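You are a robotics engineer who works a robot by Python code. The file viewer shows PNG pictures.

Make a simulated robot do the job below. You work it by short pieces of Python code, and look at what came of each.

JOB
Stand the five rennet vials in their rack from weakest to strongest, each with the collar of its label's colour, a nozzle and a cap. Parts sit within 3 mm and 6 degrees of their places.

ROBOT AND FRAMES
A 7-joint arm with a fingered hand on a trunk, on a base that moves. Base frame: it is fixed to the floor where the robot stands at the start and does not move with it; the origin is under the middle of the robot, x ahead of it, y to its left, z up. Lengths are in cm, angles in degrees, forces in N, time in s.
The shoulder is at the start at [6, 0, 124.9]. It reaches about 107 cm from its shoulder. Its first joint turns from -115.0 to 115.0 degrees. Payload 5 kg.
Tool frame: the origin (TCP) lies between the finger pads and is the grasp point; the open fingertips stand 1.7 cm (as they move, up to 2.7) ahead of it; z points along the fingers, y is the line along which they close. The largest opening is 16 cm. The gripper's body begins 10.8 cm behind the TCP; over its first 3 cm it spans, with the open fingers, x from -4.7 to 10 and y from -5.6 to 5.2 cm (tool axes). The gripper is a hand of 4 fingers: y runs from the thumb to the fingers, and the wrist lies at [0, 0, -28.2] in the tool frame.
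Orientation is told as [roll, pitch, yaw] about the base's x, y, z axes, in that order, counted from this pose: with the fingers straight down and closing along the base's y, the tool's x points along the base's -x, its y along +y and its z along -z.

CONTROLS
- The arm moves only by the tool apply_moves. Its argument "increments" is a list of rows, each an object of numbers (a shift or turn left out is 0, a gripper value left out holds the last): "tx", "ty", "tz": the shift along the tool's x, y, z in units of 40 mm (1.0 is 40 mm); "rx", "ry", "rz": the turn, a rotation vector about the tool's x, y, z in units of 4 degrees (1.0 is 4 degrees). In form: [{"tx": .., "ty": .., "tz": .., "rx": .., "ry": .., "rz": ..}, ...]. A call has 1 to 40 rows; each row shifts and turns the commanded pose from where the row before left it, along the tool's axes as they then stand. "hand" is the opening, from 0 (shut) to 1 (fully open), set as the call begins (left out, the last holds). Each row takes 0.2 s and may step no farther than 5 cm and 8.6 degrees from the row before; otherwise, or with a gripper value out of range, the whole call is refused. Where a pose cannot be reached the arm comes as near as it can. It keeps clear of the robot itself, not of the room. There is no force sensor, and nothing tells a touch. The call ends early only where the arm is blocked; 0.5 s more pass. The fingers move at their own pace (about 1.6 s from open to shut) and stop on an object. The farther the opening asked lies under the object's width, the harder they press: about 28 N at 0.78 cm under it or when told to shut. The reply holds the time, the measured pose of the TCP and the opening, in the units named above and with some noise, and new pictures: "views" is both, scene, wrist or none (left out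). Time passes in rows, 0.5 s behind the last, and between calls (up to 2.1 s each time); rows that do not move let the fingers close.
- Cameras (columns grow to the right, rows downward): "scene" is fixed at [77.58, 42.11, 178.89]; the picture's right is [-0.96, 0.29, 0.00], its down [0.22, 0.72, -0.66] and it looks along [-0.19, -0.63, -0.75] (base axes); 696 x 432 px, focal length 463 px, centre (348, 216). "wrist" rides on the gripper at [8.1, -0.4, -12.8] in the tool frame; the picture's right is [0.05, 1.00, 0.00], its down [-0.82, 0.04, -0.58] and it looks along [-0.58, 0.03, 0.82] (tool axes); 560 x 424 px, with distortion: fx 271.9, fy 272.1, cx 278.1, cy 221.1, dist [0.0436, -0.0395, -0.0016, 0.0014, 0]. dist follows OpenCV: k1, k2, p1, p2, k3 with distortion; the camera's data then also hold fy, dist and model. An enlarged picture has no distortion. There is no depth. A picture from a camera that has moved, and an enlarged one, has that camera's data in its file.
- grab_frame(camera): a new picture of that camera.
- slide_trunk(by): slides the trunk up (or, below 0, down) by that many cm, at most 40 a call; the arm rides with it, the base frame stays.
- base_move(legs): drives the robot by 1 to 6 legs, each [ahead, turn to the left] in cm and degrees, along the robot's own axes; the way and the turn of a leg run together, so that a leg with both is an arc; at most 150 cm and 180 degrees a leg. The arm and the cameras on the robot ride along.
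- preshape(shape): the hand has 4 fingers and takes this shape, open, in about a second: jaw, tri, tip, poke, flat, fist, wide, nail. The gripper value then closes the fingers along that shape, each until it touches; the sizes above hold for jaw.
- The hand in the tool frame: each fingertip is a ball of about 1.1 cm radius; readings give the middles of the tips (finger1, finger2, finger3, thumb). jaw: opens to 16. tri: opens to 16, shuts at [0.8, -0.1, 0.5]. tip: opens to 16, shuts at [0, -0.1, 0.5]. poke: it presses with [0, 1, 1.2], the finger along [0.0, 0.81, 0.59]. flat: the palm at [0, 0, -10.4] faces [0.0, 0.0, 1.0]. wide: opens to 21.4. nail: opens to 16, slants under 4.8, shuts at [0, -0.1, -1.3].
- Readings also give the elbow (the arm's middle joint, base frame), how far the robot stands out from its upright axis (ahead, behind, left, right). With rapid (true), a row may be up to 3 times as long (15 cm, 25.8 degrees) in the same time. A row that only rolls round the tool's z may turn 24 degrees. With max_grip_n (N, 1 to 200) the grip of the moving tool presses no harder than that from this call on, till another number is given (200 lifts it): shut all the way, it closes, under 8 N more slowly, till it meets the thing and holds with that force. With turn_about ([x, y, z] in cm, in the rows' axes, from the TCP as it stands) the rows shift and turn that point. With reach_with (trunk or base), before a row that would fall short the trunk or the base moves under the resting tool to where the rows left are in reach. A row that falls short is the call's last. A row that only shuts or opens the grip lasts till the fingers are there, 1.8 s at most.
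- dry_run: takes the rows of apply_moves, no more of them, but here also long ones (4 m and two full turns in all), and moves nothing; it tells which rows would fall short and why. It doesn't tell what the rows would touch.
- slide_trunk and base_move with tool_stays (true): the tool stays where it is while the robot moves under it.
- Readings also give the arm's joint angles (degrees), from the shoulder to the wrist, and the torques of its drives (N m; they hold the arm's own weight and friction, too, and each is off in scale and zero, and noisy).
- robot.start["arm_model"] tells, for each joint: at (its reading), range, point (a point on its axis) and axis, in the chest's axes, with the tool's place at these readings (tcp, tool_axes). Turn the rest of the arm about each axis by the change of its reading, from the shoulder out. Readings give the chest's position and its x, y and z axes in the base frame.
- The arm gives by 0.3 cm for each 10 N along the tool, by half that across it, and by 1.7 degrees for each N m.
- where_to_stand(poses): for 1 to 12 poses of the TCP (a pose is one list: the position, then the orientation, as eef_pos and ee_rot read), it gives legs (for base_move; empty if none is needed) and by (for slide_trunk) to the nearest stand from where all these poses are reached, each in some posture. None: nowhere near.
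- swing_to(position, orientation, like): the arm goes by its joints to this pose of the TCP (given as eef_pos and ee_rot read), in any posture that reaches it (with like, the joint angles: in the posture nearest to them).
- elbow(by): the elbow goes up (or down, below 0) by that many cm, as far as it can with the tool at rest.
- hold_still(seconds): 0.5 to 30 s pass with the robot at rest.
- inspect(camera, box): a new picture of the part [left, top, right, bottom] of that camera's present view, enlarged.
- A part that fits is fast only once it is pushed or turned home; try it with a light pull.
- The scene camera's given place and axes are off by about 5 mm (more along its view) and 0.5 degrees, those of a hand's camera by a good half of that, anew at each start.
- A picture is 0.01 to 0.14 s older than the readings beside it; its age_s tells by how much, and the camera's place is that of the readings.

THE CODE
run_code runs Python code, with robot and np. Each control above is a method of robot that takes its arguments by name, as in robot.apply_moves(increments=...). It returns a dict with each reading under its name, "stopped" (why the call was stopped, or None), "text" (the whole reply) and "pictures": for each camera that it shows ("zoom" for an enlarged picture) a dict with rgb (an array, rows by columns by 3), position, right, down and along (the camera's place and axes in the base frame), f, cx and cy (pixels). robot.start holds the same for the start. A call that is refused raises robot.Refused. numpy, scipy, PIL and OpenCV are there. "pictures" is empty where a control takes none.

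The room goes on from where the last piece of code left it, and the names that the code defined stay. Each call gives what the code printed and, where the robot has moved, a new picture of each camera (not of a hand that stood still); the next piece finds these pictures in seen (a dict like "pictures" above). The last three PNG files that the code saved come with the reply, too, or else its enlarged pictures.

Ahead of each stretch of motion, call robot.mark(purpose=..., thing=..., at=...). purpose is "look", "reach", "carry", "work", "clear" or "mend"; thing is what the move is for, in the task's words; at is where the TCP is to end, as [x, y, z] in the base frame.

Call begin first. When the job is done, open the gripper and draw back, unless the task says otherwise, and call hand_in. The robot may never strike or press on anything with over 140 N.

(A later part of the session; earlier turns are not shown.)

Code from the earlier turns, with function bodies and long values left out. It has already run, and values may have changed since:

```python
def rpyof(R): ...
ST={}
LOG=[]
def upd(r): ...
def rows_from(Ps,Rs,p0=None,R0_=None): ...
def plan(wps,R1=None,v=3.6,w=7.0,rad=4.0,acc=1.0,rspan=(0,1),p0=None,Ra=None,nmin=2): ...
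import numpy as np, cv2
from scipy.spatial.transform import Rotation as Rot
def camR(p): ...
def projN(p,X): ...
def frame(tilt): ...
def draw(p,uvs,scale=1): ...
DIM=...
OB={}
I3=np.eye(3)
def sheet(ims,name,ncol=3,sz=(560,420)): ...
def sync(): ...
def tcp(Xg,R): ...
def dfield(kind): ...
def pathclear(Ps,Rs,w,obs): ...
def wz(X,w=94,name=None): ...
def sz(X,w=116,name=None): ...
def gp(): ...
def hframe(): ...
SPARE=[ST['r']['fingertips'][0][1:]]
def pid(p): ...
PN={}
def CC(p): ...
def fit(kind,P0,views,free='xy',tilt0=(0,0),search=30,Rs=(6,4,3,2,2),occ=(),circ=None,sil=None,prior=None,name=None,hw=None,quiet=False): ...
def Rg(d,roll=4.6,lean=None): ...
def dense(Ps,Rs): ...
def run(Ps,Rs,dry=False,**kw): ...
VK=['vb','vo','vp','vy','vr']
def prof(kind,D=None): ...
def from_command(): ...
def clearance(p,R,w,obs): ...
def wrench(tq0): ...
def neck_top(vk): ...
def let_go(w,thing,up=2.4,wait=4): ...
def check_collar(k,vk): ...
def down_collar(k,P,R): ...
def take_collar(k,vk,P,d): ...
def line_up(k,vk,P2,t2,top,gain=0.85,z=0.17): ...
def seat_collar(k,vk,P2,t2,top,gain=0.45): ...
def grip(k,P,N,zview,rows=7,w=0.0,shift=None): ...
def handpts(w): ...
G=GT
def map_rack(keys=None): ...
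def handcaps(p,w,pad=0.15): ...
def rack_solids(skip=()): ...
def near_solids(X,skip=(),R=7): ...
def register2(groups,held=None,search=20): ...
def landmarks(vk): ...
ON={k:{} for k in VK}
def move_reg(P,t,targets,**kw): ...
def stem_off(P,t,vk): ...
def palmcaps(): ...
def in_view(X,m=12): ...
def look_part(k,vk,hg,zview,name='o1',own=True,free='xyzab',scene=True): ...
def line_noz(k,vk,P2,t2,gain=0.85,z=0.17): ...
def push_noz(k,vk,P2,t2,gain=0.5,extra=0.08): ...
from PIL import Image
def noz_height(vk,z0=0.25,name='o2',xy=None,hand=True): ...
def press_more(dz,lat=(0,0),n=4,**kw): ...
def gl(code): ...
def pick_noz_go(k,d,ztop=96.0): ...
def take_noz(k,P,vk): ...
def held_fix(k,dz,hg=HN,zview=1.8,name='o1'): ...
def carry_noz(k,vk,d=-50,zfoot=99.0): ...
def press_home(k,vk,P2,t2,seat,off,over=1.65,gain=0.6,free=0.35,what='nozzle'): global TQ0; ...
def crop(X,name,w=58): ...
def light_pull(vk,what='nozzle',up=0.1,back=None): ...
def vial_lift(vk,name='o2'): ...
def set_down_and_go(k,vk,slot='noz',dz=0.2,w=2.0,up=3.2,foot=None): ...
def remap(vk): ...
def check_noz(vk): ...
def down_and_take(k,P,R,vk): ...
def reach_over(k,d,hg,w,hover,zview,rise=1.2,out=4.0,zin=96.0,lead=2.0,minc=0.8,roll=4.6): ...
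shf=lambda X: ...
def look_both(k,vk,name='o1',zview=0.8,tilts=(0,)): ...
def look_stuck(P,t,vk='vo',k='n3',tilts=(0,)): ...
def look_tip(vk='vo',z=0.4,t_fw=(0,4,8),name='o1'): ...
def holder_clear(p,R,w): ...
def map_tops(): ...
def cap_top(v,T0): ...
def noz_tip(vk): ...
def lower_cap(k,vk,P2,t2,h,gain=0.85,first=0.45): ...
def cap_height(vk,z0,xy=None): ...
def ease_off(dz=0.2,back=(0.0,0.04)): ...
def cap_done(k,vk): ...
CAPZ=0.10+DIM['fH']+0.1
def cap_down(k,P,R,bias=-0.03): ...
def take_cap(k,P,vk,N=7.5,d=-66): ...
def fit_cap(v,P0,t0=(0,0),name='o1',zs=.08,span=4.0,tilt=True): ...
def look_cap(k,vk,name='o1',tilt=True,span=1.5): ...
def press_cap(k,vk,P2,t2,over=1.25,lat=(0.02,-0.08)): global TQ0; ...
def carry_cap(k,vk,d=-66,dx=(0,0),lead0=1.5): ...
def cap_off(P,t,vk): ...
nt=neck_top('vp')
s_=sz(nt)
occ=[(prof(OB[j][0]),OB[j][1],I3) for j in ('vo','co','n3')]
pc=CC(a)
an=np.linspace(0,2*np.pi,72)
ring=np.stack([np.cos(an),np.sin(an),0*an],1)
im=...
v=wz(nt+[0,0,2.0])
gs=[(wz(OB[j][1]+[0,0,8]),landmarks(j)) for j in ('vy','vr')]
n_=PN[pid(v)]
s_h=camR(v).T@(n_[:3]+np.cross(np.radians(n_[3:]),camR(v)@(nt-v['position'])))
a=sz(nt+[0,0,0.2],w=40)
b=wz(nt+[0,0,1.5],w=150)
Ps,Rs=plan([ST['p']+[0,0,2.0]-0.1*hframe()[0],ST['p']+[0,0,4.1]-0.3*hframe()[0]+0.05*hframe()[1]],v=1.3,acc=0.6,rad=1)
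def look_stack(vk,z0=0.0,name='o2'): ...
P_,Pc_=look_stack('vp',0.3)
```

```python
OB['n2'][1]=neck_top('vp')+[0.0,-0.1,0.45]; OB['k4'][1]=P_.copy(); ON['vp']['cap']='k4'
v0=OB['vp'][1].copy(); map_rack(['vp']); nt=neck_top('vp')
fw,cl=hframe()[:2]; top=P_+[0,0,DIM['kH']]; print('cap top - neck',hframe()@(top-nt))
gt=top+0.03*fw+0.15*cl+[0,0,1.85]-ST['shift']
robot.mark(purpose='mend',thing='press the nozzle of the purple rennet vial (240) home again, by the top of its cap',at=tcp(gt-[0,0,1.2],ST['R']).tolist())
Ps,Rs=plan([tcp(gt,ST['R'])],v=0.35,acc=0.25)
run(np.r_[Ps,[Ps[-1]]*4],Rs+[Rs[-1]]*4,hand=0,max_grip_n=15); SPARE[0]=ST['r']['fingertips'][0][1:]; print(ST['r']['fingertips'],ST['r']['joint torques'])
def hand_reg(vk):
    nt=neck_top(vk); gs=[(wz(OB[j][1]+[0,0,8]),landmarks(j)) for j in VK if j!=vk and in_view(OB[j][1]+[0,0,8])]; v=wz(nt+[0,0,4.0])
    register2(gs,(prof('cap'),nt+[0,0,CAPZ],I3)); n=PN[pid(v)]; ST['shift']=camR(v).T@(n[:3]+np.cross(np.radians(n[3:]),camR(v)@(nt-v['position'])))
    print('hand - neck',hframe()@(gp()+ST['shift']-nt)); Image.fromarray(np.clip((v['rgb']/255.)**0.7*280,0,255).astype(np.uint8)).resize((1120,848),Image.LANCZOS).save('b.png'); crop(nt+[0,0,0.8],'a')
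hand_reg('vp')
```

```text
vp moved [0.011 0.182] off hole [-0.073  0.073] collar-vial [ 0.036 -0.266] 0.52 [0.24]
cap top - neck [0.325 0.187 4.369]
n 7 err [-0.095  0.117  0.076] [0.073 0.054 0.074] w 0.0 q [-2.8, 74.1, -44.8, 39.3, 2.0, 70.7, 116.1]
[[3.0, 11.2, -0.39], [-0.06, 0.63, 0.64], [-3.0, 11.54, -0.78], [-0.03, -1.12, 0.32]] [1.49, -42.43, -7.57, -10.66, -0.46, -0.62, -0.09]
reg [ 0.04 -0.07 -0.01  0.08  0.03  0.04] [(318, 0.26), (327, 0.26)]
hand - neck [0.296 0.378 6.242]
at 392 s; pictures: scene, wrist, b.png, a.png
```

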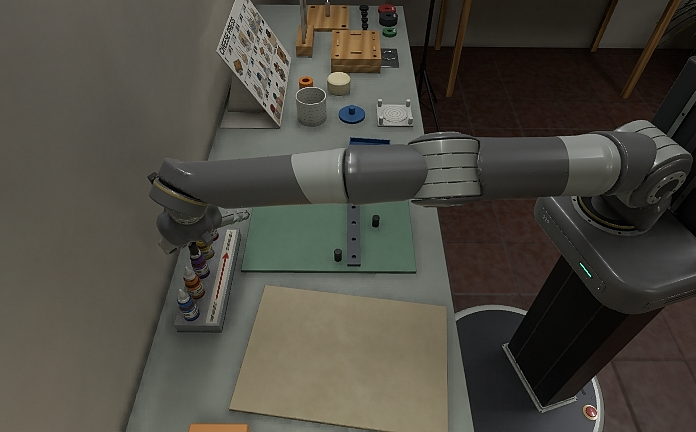

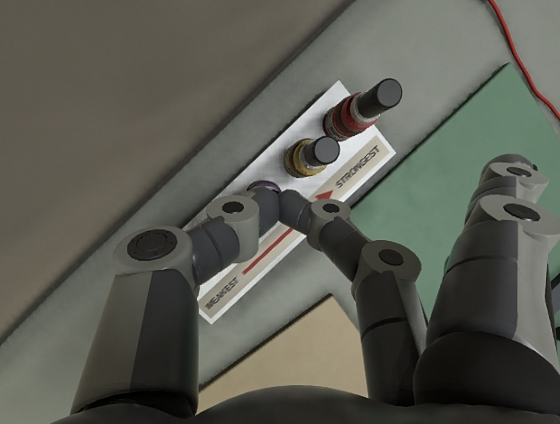

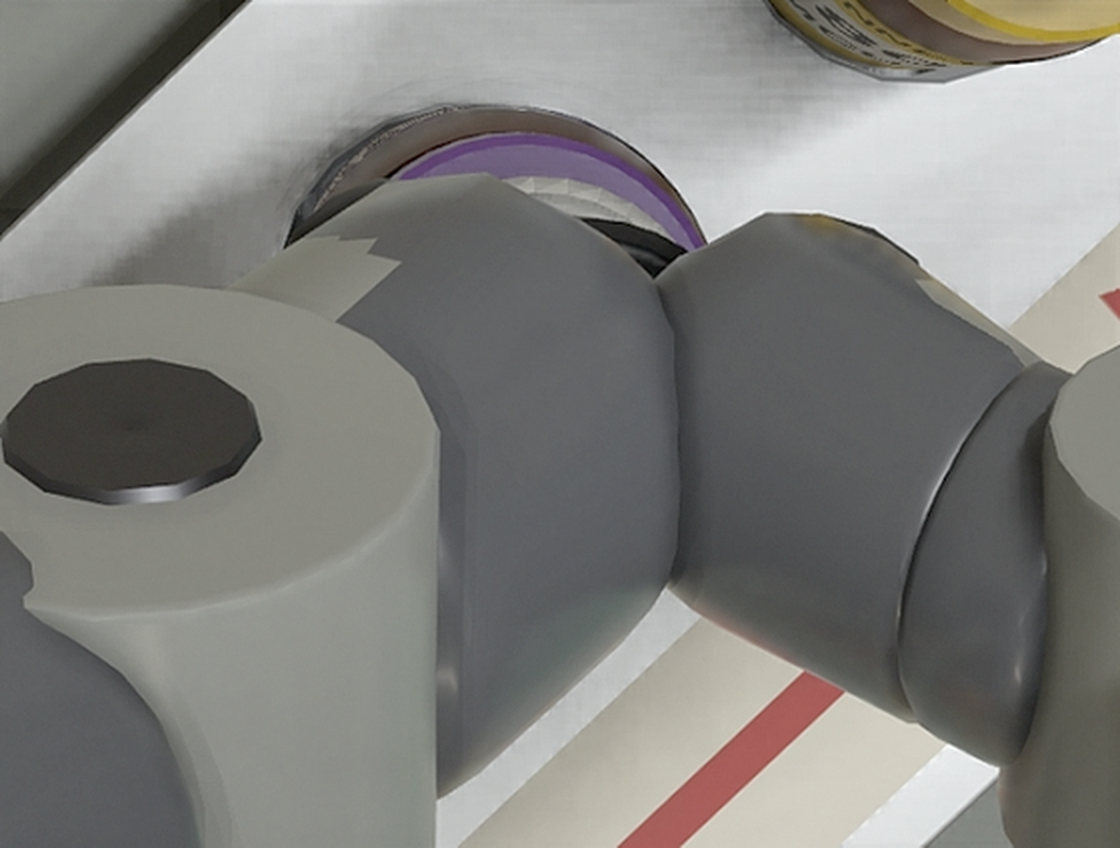

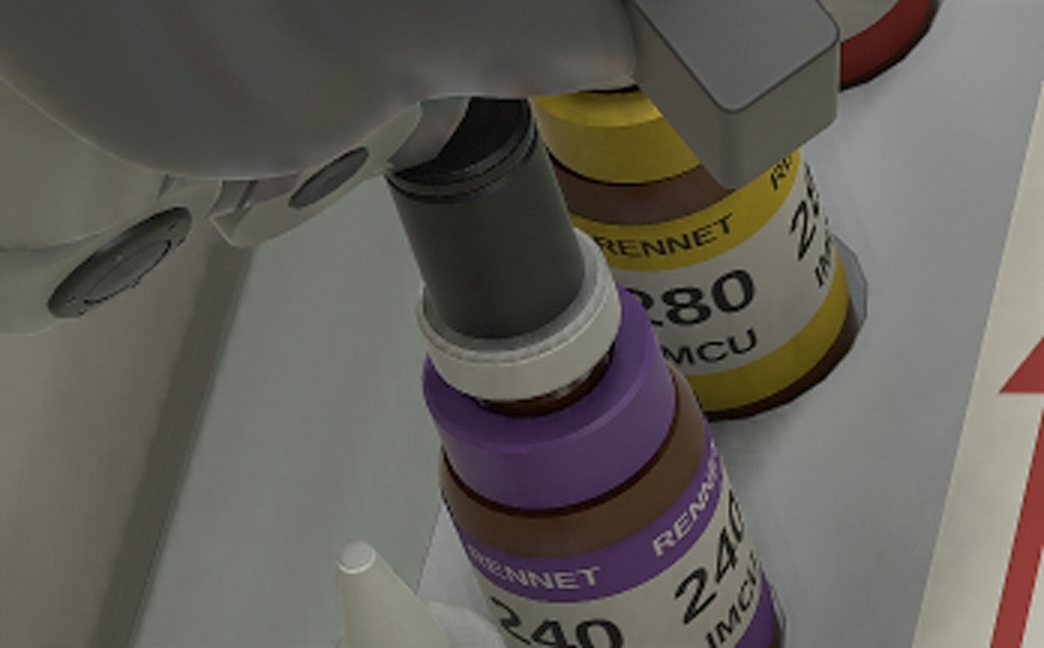

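```python
OB['vp'][1]=v0+[0.06,-0.05,0]; nt=neck_top('vp'); print('cap top - neck',hframe()@(top-nt))
TQ0=np.array(ST['r']['joint torques']); p_=ST['p'].copy()
Ps,Rs=plan([p_+[0,0,-0.8],p_+[0.03,-0.03,-1.95]],v=0.5,acc=0.25,rad=0.05); run(Ps,Rs)
w_=wrench(TQ0); print('force',w_[0].round(2),w_[1][0].sum().round(1),ST['r']['fingertips'][1],ST['r']['fingertips'][3],ST['r']['time_s'])
hand_reg('vp')
```

```text
cap top - neck [0.096 0.125 4.369]
n 6 err [-0.084 -0.115  1.359] [-0.441 -0.445  0.018] w 0.0 q [-2.9, 74.8, -44.8, 39.5, 2.3, 69.3, 117.0]
force [-3.14 15.11  6.84  4.68  2.37  1.31 -0.05] 19.2 [-0.06, 0.63, 0.64] [-0.03, -1.12, 0.32] 393.6
reg [ 0.02 -0.1   0.04  0.08  0.    0.03] [(313, 0.32), (325, 0.25)]
hand - neck [0.198 0.407 5.599]
at 394 s; pictures: scene, wrist, b.png, a.png
```

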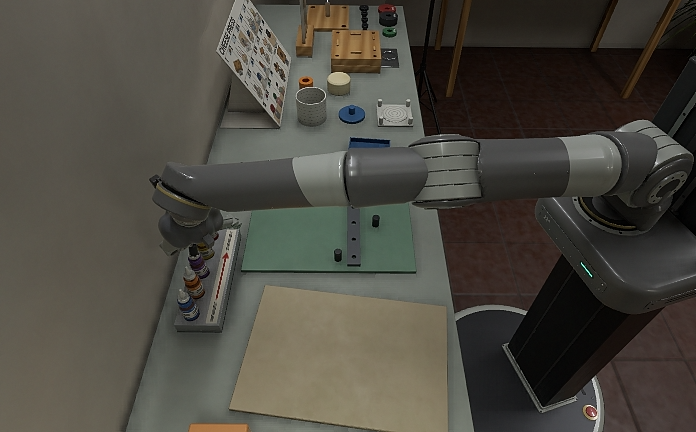

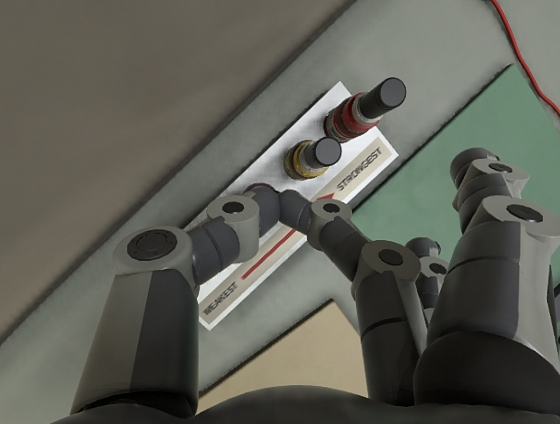

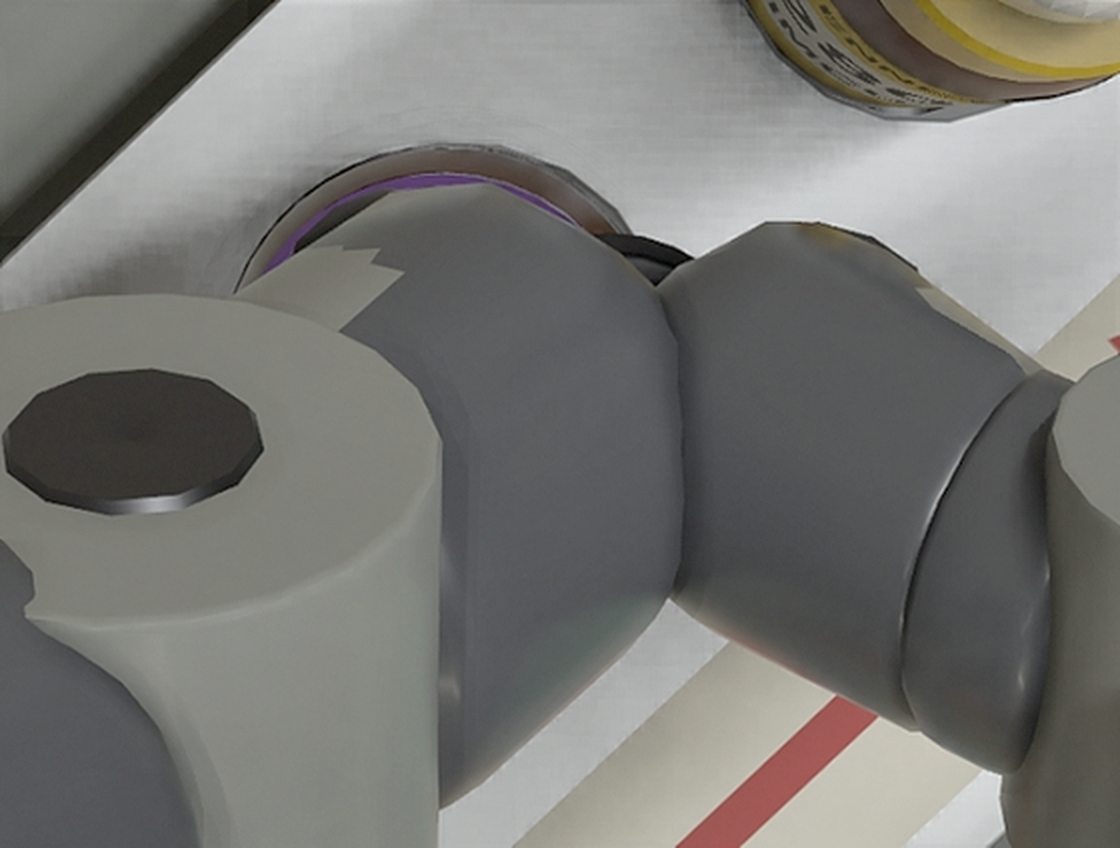

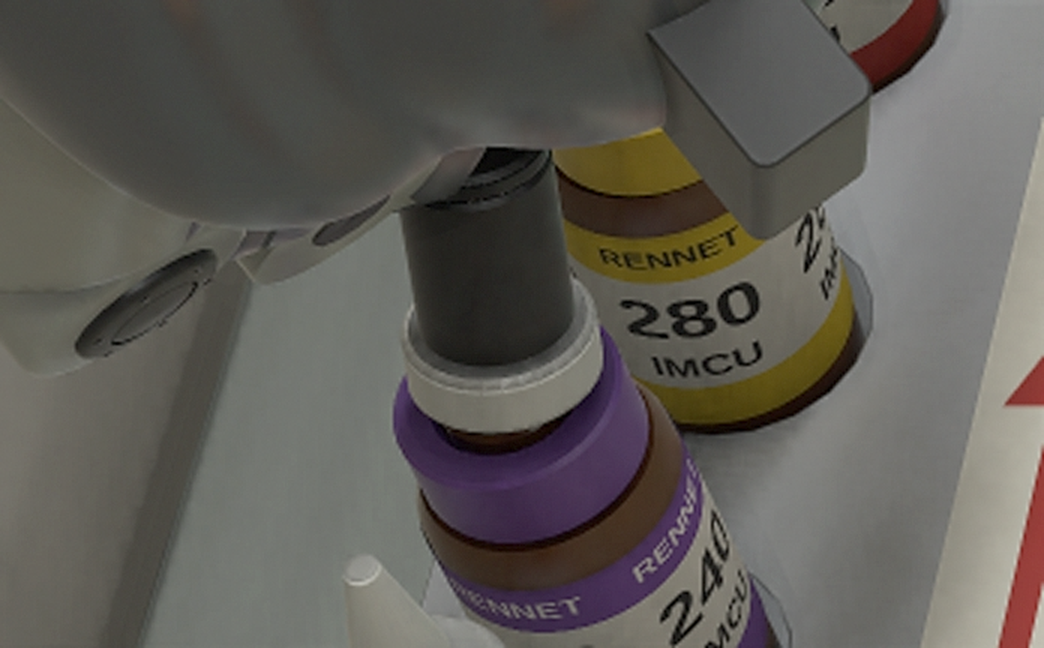

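```python
pm=ST['p'].copy(); from_command()
robot.mark(purpose='mend',thing='lift off the cap of the purple rennet vial (240)',at=(pm+[0,0,0.9]).tolist())
Ps,Rs=plan([pm+[0,0,0.25]+0.15*cl,pm+[0,0,0.8]+0.2*cl],v=0.55,acc=0.35,rad=0.1); run(Ps,Rs)
r=upd(robot.apply_moves(increments=[{}]*2,hand=3.0/16)); sync(); SPARE[0]=(12.3,-1.35); print(r['width'],r['time_s'])
hand_reg('vp')
```

```text
n 6 err [-0.113 -0.123 -0.02 ] [ 0.07  -0.053 -0.066] w 0.0 q [-3.0, 73.4, -44.7, 40.7, 2.2, 70.0, 115.8]
2.86 396.4
reg [-0.03 -0.02 -0.08  0.07 -0.02  0.03] [(85, 0.34), (314, 0.36), (326, 0.24)]
hand - neck [0.196 0.717 6.469]
at 396 s; pictures: scene, wrist, b.png, a.png
```

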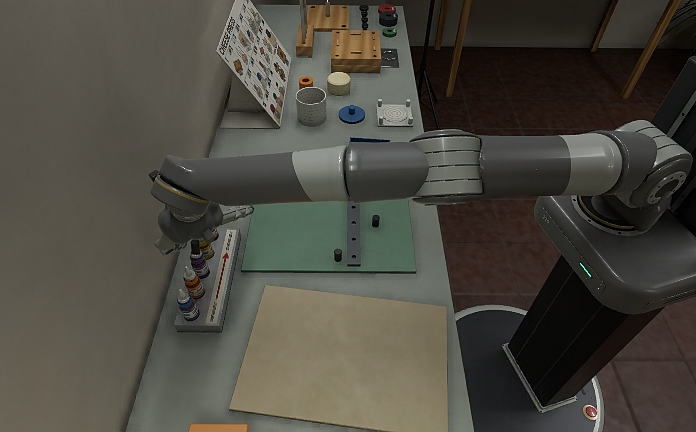

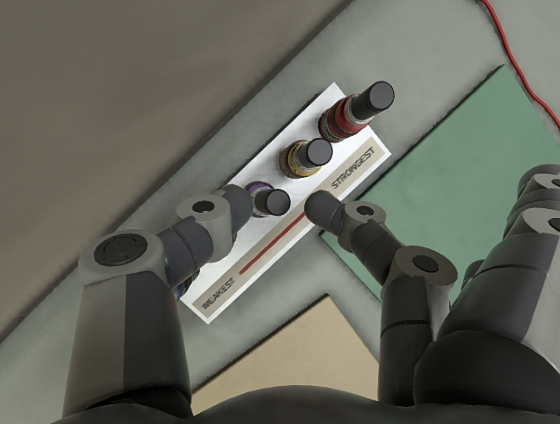

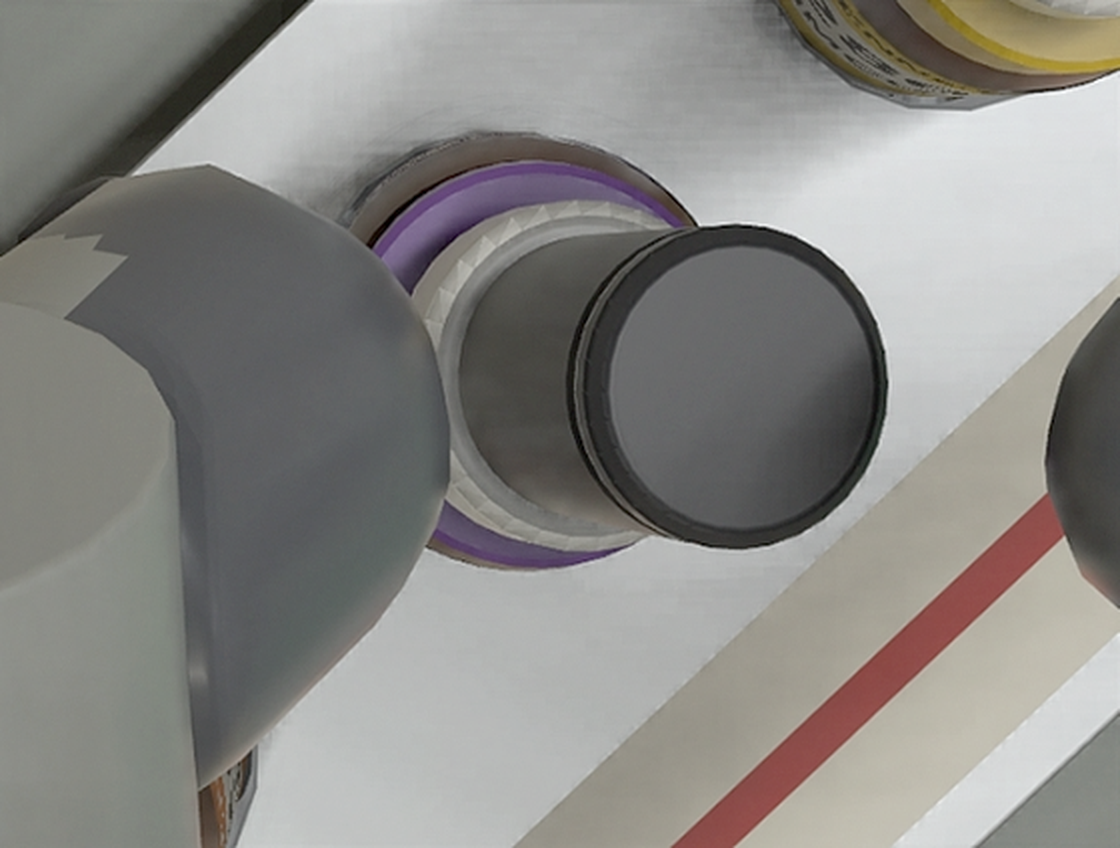

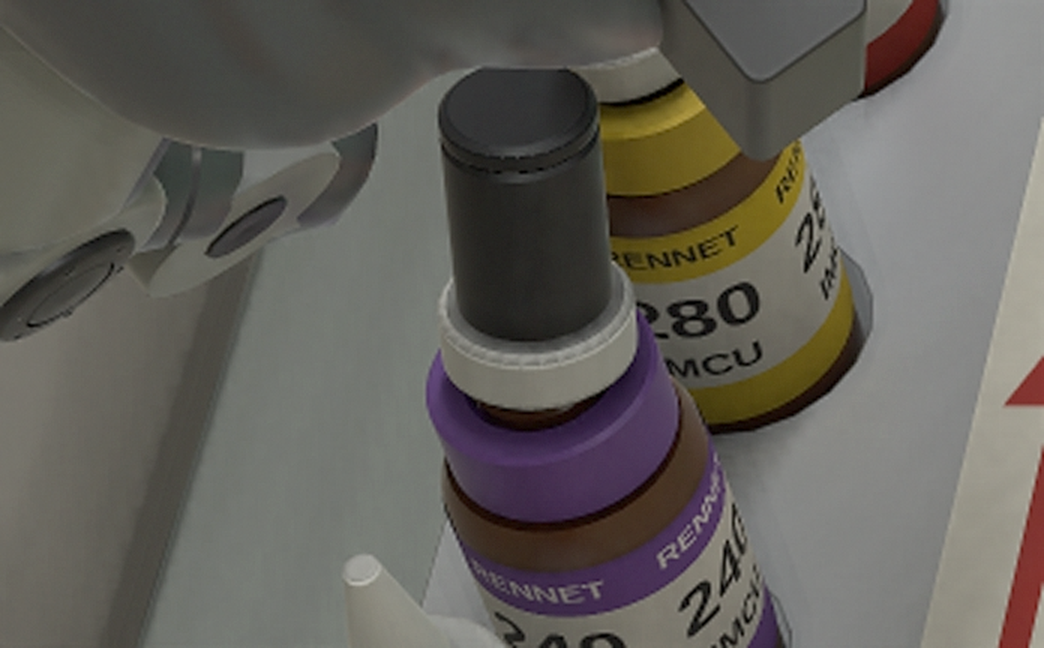

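```python
v=wz(nt+[0,0,2.5]); s_=sz(nt+[0,0,1.5]); gs=[(wz(OB[j][1]+[0,0,8]),landmarks(j)) for j in ('vy','vr')]; register2(gs,(prof('cap'),nt+[0,0,CAPZ],I3))
def tl(a_fw,a_cl): 
    h=np.radians(a_fw)*fw+np.radians(a_cl)*cl; return np.degrees([-np.arcsin(h[1]),np.arcsin(h[0])])
def lean_of(t): return np.degrees(np.arcsin(np.array([fw,cl])@frame(t)[:,2])).round(1)
best=None
for a_cl in (11,13,15):
    for a_fw in (1,3,5):
        t_=tl(a_fw,a_cl); F_=frame(t_); P0=nt+[0,0,0.42]+F_[:,2]*0.85
        Pk,tk=fit('cap',P0,[v,s_],'xyzab',tilt0=t_,search=8,prior=[.5,.5,.3,5,5],quiet=True); sc=sum(a_*b_ for a_,b_ in zip(ST['fit']['inl'],ST['fit']['n']))
        if best is None or sc>best[0]: best=(sc,Pk,tk,ST['ims'],ST['fit'])
_,Pk,tk,ims_,ft=best; print('cap foot',hframe()@(Pk-nt),'lean',lean_of(tk),ft); F_=frame(tk)
Pn,tn=fit('noz',Pk-F_[:,2]*0.85,[v,s_],'xyzab',tilt0=tk,search=3,circ=[1,2],sil=[1],occ=[(prof('cap'),Pk,F_)],prior=[.3,.3,.3,3,3],quiet=True); print('nozzle foot',hframe()@(Pn-nt),'lean',lean_of(tn),ST['fit']); imn=ST['ims']
occ=[(prof('cap'),Pk,F_),(prof('noz'),Pn,frame(tn))]+[(prof(OB[j][0]),OB[j][1],I3) for j in ('vo','co','n3')]
Pc_,_=fit('collar',OB['cp'][1],[v,s_],'xy',search=6,occ=occ,quiet=True); print('collar',hframe()@(Pc_-nt),ST['fit'])
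Pv_,_=fit('vial',OB['vp'][1],[v,s_],'xy',search=3,occ=occ+[(prof('collar'),Pc_,I3)],quiet=True); print('vial',hframe()@(Pv_-nt),ST['fit'])
sheet(list(ims_)+list(imn),'o1',2)
```

```text
reg [-0.03 -0.02 -0.09  0.07 -0.01  0.02] [(312, 0.34), (327, 0.27)]
cap foot [0.084 0.306 1.067] lean [ 3.7 12.8] {'med': [0.2853648775323796, 0.2849208944643282], 'inl': [0.9518716577540107, 0.967741935483871], 'n': [187, 62]}
nozzle foot [0.028 0.115 0.193] lean [ 3.  12.9] {'med': [0.4223746148667101, 0.32676947217149066], 'inl': [0.8490566037735849, 0.9166666666666666], 'n': [53, 96]}
collar [ 0.035  0.003 -1.504] {'med': [0.3385835302045844, 0.22236369458439983], 'inl': [0.8441558441558441, 0.8522167487684729], 'n': [77, 203]}
vial [-0.014 -0.04  -8.452] {'med': [0.5232166043226372, 0.27256210537344255], 'inl': [0.7619047619047619, 0.8552631578947368], 'n': [63, 152]}
at 396 s; pictures: o1.png
```

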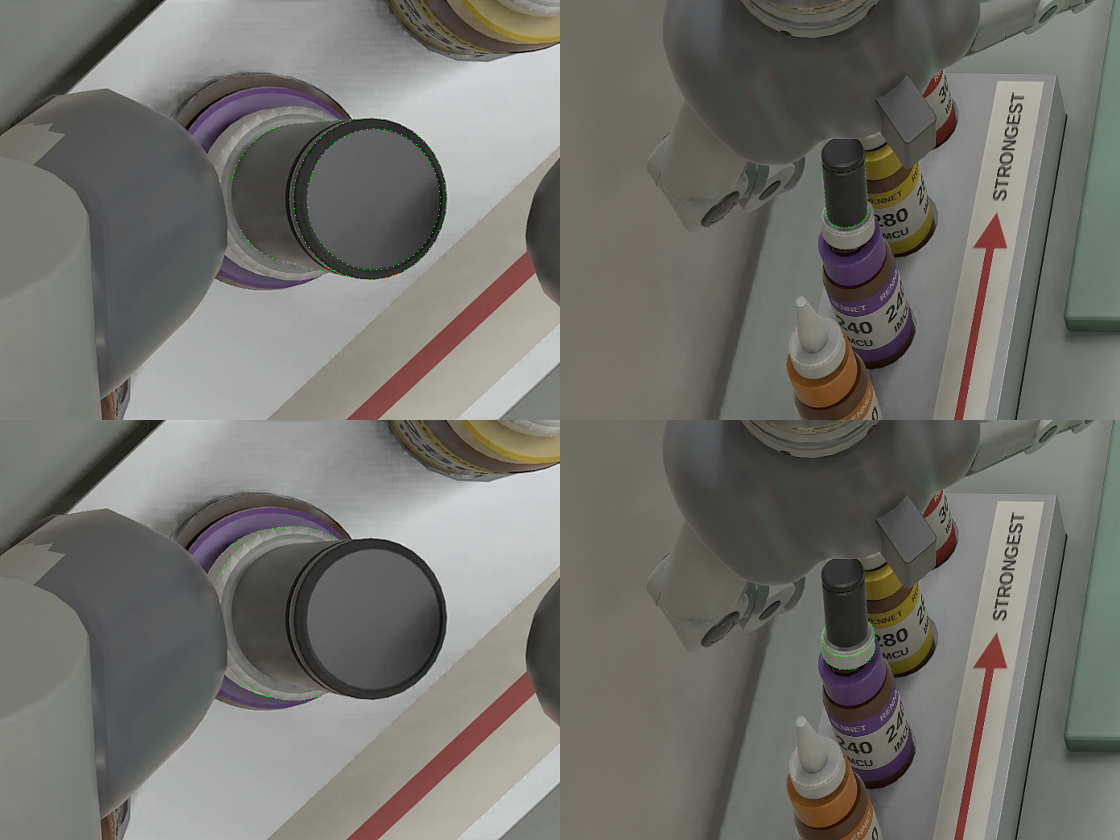

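```python
OB['vp'][1]=Pv_.copy(); OB['cp'][1]=Pc_.copy(); nt=neck_top('vp')
n_=PN[pid(v)]; s_h=camR(v).T@(n_[:3]+np.cross(np.radians(n_[3:]),camR(v)@(nt-v['position']))); print('shift',s_h)
a_=F_[:,2]; rv=np.cross([0,0,1],a_); rv=rv/np.linalg.norm(rv)*np.arccos(a_[2])
Rn=Rg(-63); Rgrip=Rot.from_rotvec(rv*0.9).as_matrix()@Rn; Rend=Rot.from_rotvec(-rv).as_matrix()@Rgrip
Gg=Pk+a_*2.35-0.03*cl-0.03*fw
def own_clear(p,R,w,P,F):
    X=(np.vstack(handpts(w))@R.T+p-P)@F; r=np.hypot(X[:,0],X[:,1]); z=X[:,2]; m=(r<7.5)&(z>-4.5)&(z<14.5)
    return dfield('cap')[((z[m]+5)/.04).astype(int),(r[m]/.04).astype(int)].min().round(2)
obs={j:OB[j] for j in OB if j not in('k4','n2')}
Gs,Rs=plan([Gg+a_*1.8-s_h,Gg-s_h],Rgrip,v=0.7,w=4,acc=0.3,rad=0.8,p0=gp(),rspan=(0,0.55)); Ps=np.array([g-Q@G for g,Q in zip(Gs,Rs)])
SPARE[0]=(12.3,-1.35); print('way in',pathclear(*dense(Ps+s_h,Rs),2.86,obs),[own_clear(p+s_h,R,2.86,Pk,F_) for p,R in zip(Ps,Rs)])
for sp in ((10.5,0),(9.4,0.45)):
    SPARE[0]=sp
    for u in (0,0.5,1):
        Q=Rot.from_rotvec(-rv*u).as_matrix(); g=Pn+Q@(Gg-Pn)-[0,0,0.5*u]; print(sp,u,clearance(tcp(g,Q@Rgrip),Q@Rgrip,1.5,{j:obs[j] for j in obs if j not in('cp','vp')}))
SPARE[0]=(12.3,-1.35); print(rpyof(Rgrip),rpyof(Rend)); run(Ps,Rs,dry=True)
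```

```text
shift [ 0.069 -0.03   0.085]
way in (1.28, 'k2', 9) [np.float64(1.63), np.float64(1.34), np.float64(0.98), np.float64(0.74), np.float64(0.52), np.float64(0.45), np.float64(0.44), np.float64(0.44)]
(10.5, 0) 0 (1.56, 'k2')
(10.5, 0) 0.5 (1.76, 'k2')
(10.5, 0) 1 (1.26, 'n3')
(9.4, 0.45) 0 (1.56, 'k2')
(9.4, 0.45) 0.5 (1.76, 'k2')
(9.4, 0.45) 1 (1.26, 'n3')
[ -7.535  23.451 113.918] [  6.614  27.22  120.002]
8 every row is in reach
at 396 s; pictures: scene, wrist
```

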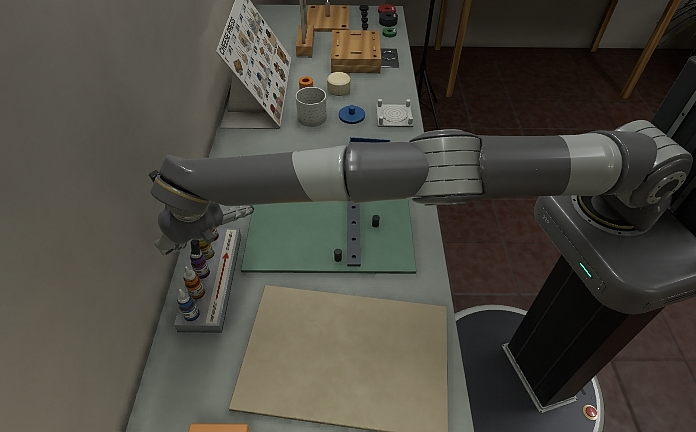

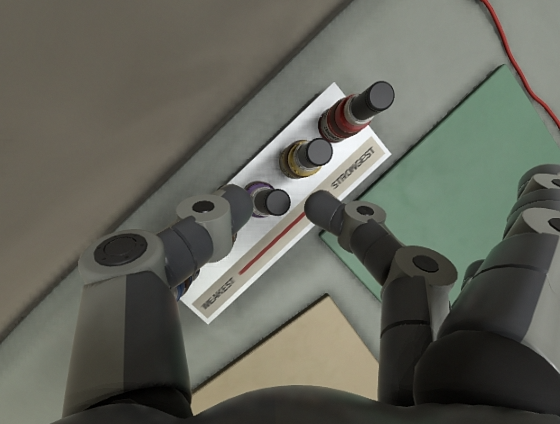

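```python
robot.mark(purpose='mend',thing='take the leaning cap of the purple rennet vial (240) and stand it upright',at=Ps[-1].tolist())
run(Ps,Rs)
def look_lean(P0,t0,vk='vp',name='o1',search=8,both=True):
    nt=neck_top(vk); v=wz(P0+frame(t0)[:,2]*1.2); s_=sz(nt+[0,0,1.5])
    gs=[(wz(OB[j][1]+[0,0,8]),landmarks(j)) for j in VK if j!=vk and in_view(OB[j][1]+[0,0,8])]; register2(gs,(prof('cap'),P0,frame(t0)))
    n=PN[pid(v)]; ST['shift']=camR(v).T@(n[:3]+np.cross(np.radians(n[3:]),camR(v)@(nt-v['position'])))
    T,s=cap_top(v,P0+frame(t0)[:,2]*DIM['kH'])
    Pt,_=fit('cap',T-frame(t0)[:,2]*DIM['kH'],[v],'xyz',tilt0=t0,circ=[2,3],sil=[],search=0,Rs=(4,3,2,2),prior=[1,1,.5,1,1],quiet=True); T=Pt+frame(t0)[:,2]*DIM['kH']; i0=ST['ims'][0]
    occ=[(prof('cap'),Pt,frame(t0)),(prof('noz'),Pt-frame(t0)[:,2]*0.85,frame(t0))]+[(prof(OB[j][0]),OB[j][1],I3) for j in OB if OB[j][1][0]>85 and OB[j][0]!='hole' and j not in(vk,'c'+vk[1],ON[vk]['noz'],ON[vk].get('cap'))]
    try: Pc,_=fit('collar',OB['c'+vk[1]][1],[v,s_],'xy',search=search,occ=occ,quiet=True); dc=Pc-OB['c'+vk[1]][1]; i1=ST['ims']; m=np.round(ST['fit']['med'],2)
    except RuntimeError: dc=np.zeros(3); i1=[]; m=None
    H_=np.array([fw,cl,[0,0,1]]); top=H_@(T-nt); col=H_@dc
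    print('cap top - neck',top.round(2),'(seated %.2f)'%(CAPZ+DIM['kH']),'collar moved',col[:2].round(2),m,'-> lean of stack on vial',np.degrees((top[:2]-col[:2]*1.5)/4.3).round(1),'hand',(H_@(gp()+ST['shift']-nt)).round(2))
    print('grip point on cap',(frame(t0).T@(gp()+ST['shift']-Pt)).round(2)[2],'cap axis from G (fw,cl)',(H_@(Pt+frame(t0)[:,2]*(frame(t0)[:,2]@(gp()+ST['shift']-Pt))-gp()-ST['shift']))[:2].round(2))
    sheet([i0]+list(i1),name,3); crop(nt+[0,0,0.8],'a'); return Pt,T
Pt,T_=look_lean(Pk,tk)
```

```text
n 8 err [-0.009 -0.148  0.255] [-0.135 -0.055  0.055] w 2.87 q [-1.8, 67.1, -37.2, 55.9, 14.0, 51.0, 115.6]
reg [0.08 0.02 0.03 0.   0.05 0.05] [(139, 0.32), (115, 0.33), (288, 0.49), (326, 0.25)]
cap top - neck [0.29 1.03 4.03] (seated 4.04) collar moved [-0.  0.] [0.16 0.26] -> lean of stack on vial [ 3.9 13.6] hand [0.27 1.06 3.49]
grip point on cap 2.58 cap axis from G (fw,cl) [-0.01 -0.14]
at 398 s; pictures: scene, wrist, o1.png, a.png
```

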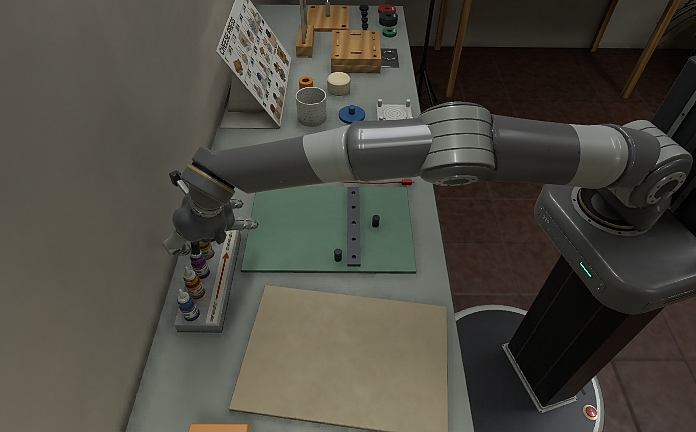

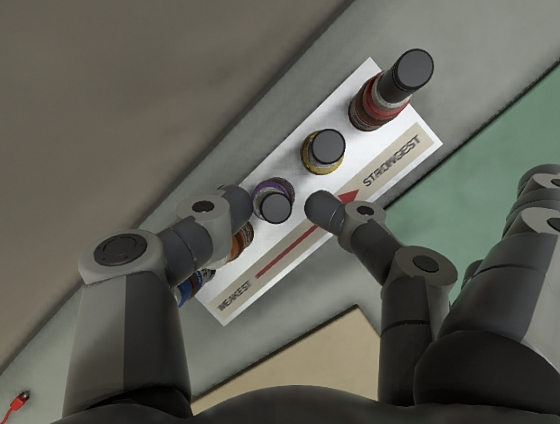

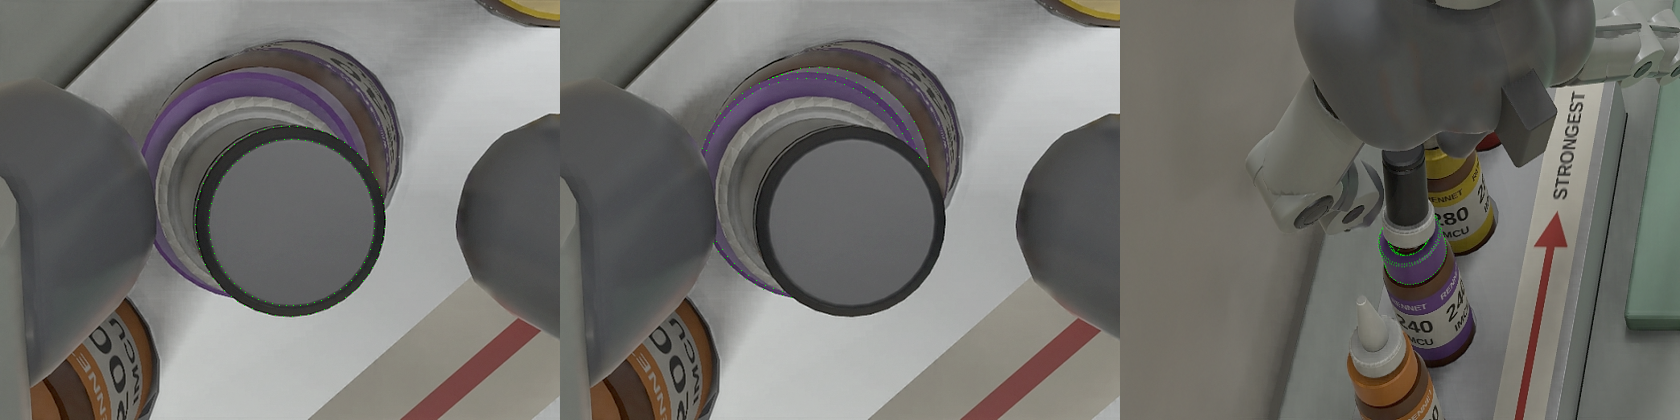

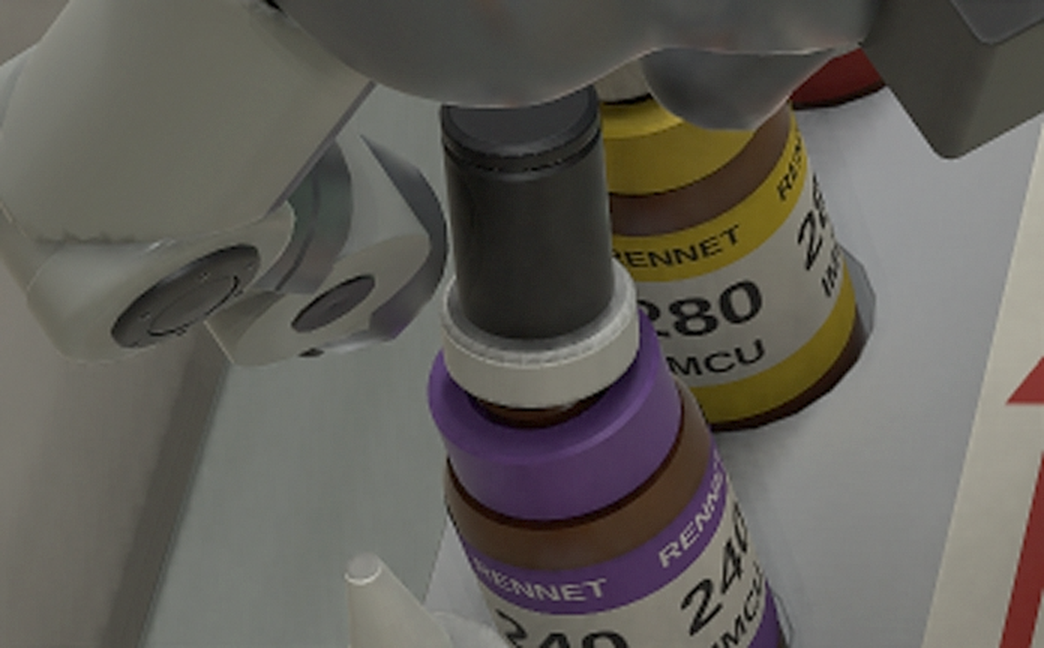

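```python
inc=rows_from([ST['p']-0.15*a_-0.1*cl],[ST['R']])+[{}]*5
r=upd(robot.apply_moves(increments=inc,hand=0,max_grip_n=7.5)); print(r['width'],r['fingertips'],r['time_s'])
r=upd(robot.apply_moves(increments=[{}]*2,max_grip_n=12)); sync(); SPARE[0]=r['fingertips'][0][1:]; print(r['width'],r['fingertips'],r['time_s'],r['joint torques'])
Pt,T_=look_lean(Pt,tk)
```

```text
1.18 [[2.99, 10.98, -0.39], [-0.04, 1.56, 0.56], [-3.0, 11.1, -0.39], [0.03, -1.98, 0.42]] 399.8
1.06 [[2.96, 9.51, 0.42], [-0.04, 1.56, 0.56], [-2.95, 9.92, 0.31], [-0.07, -1.87, 0.42]] 400.7 [0.76, -41.69, -9.28, -11.22, -0.09, -0.45, -0.04]
reg [0.08 0.02 0.12 0.   0.07 0.03] [(101, 0.65), (290, 0.44), (325, 0.26)]
cap top - neck [0.28 1.01 4.05] (seated 4.04) collar moved [-0.    0.01] [0.19 0.22] -> lean of stack on vial [ 3.8 13.2] hand [0.27 0.8  3.3 ]
grip point on cap 2.32 cap axis from G (fw,cl) [-0.04  0.04]
at 401 s; pictures: scene, wrist, o1.png, a.png
```

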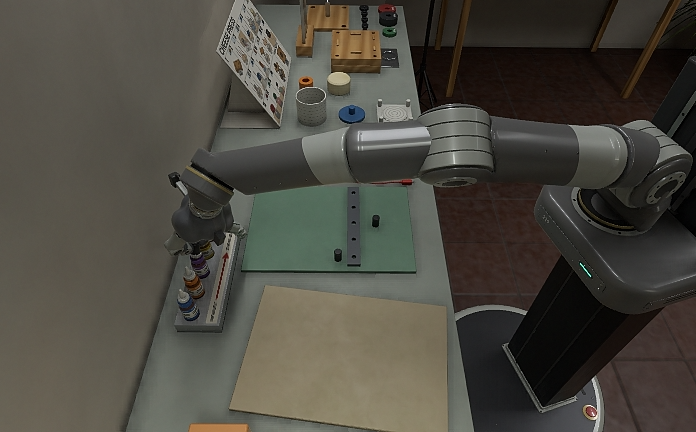

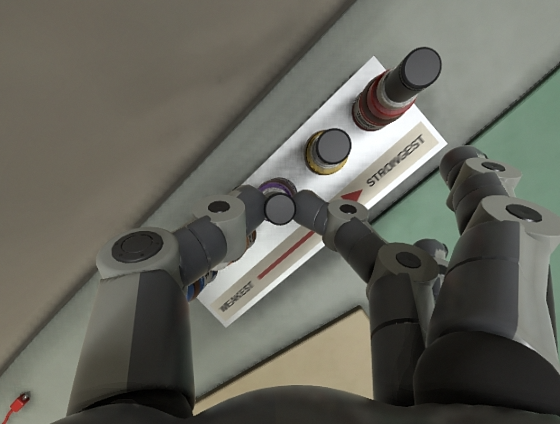

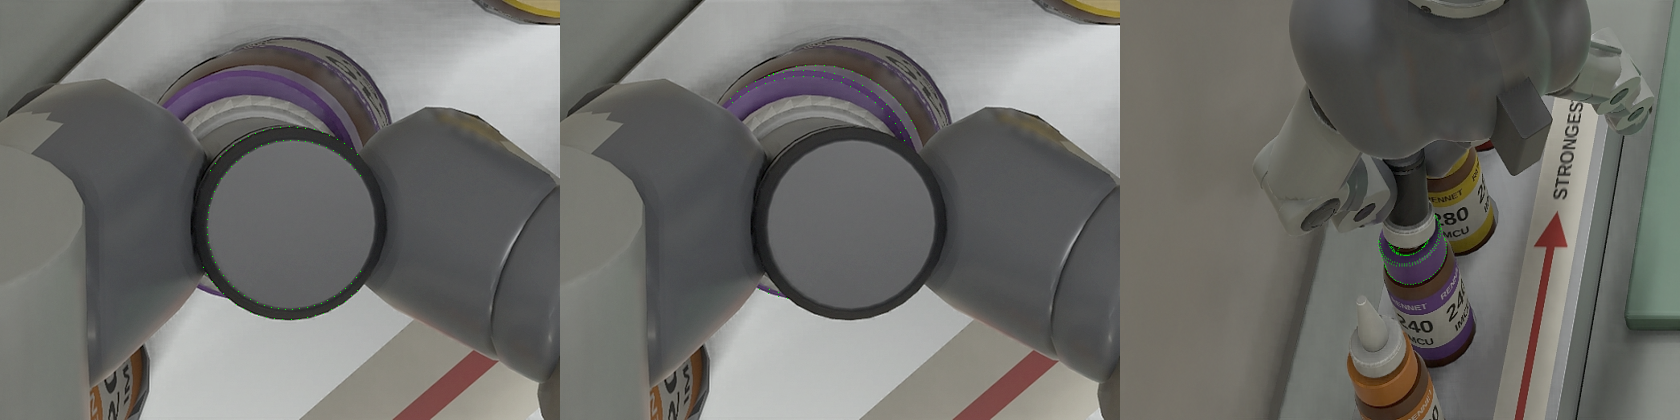

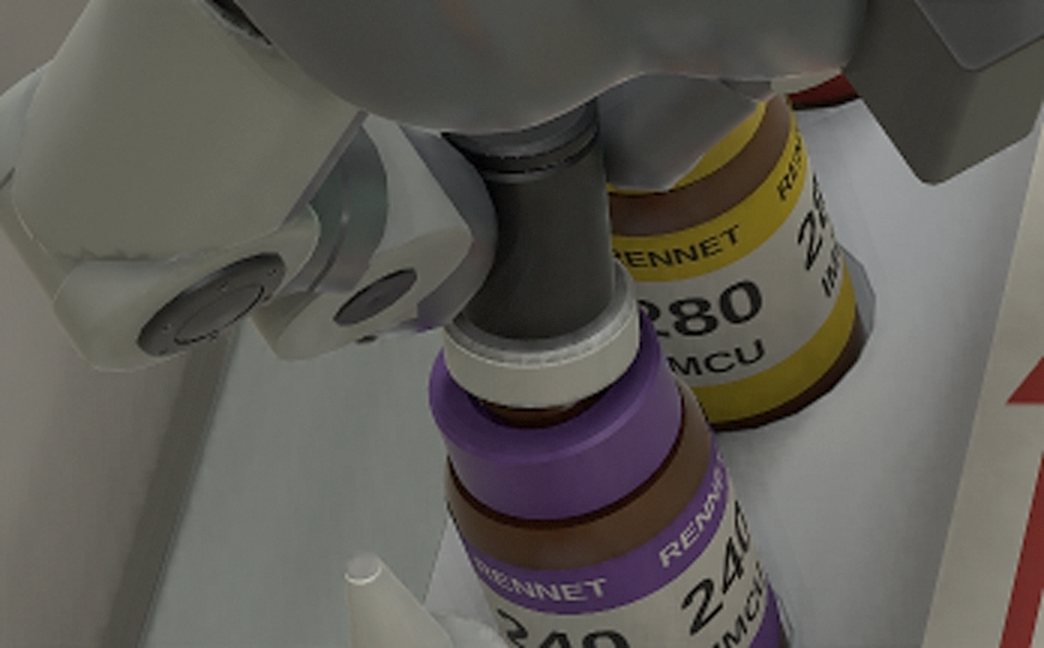

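```python
TQ0=np.array(ST['r']['joint torques']); s_h=ST['shift']; piv=nt+[0,0,-0.45]
a_=(T_-piv)/np.linalg.norm(T_-piv); rv=np.cross(a_,[0,0,1]); rv=rv/np.linalg.norm(rv)*np.arccos(a_[2]); print(np.degrees(np.linalg.norm(rv)))
p_,R_=ST['p'].copy(),ST['R'].copy(); Ps=[];Rs=[]
for u,dz in zip((0,0.03,0.12,0.27,0.45,0.63,0.8,0.93,1.0),(0.3,0.55,0.65,0.7,0.72,0.75,0.78,0.8,0.82)):
    Q=Rot.from_rotvec(rv*u).as_matrix(); Ps.append(piv-s_h+Q@(p_+s_h-piv)+np.array([0.01,-0.07,-1])*dz); Rs.append(Q@R_)
run(np.array(Ps),Rs)
w_=wrench(TQ0); print('force',w_[0].round(2),w_[1][0].sum().round(1),ST['r']['fingertips'][1],ST['r']['fingertips'][3],ST['r']['time_s'])
Pt,T_=look_lean(nt+[0,0,CAPZ+0.05],np.zeros(2))
```

```text
13.117067875756327
n 9 err [0.014 0.139 0.435] [-0.214 -0.291  0.115] w 1.19 q [-2.4, 78.5, -45.8, 35.4, 1.9, 70.7, 118.6]
force [-0.55  7.47  5.34  4.25  0.79  0.65 -0.17] 10.2 [-0.04, 1.56, 0.56] [0.04, -1.83, 0.27] 403.1
reg [-0.02 -0.03  0.02  0.07  0.05  0.13] [(46, 0.89), (64, 0.56), (317, 0.46), (324, 0.33)]
cap top - neck [ 0.01 -0.05  4.05] (seated 4.04) collar moved [-0.04 -0.17] [0.24 0.44] -> lean of stack on vial [1.  2.7] hand [ 0.06 -0.2   3.11]
grip point on cap 2.16 cap axis from G (fw,cl) [-0.05  0.15]
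at 403 s; pictures: scene, wrist, o1.png, a.png
```

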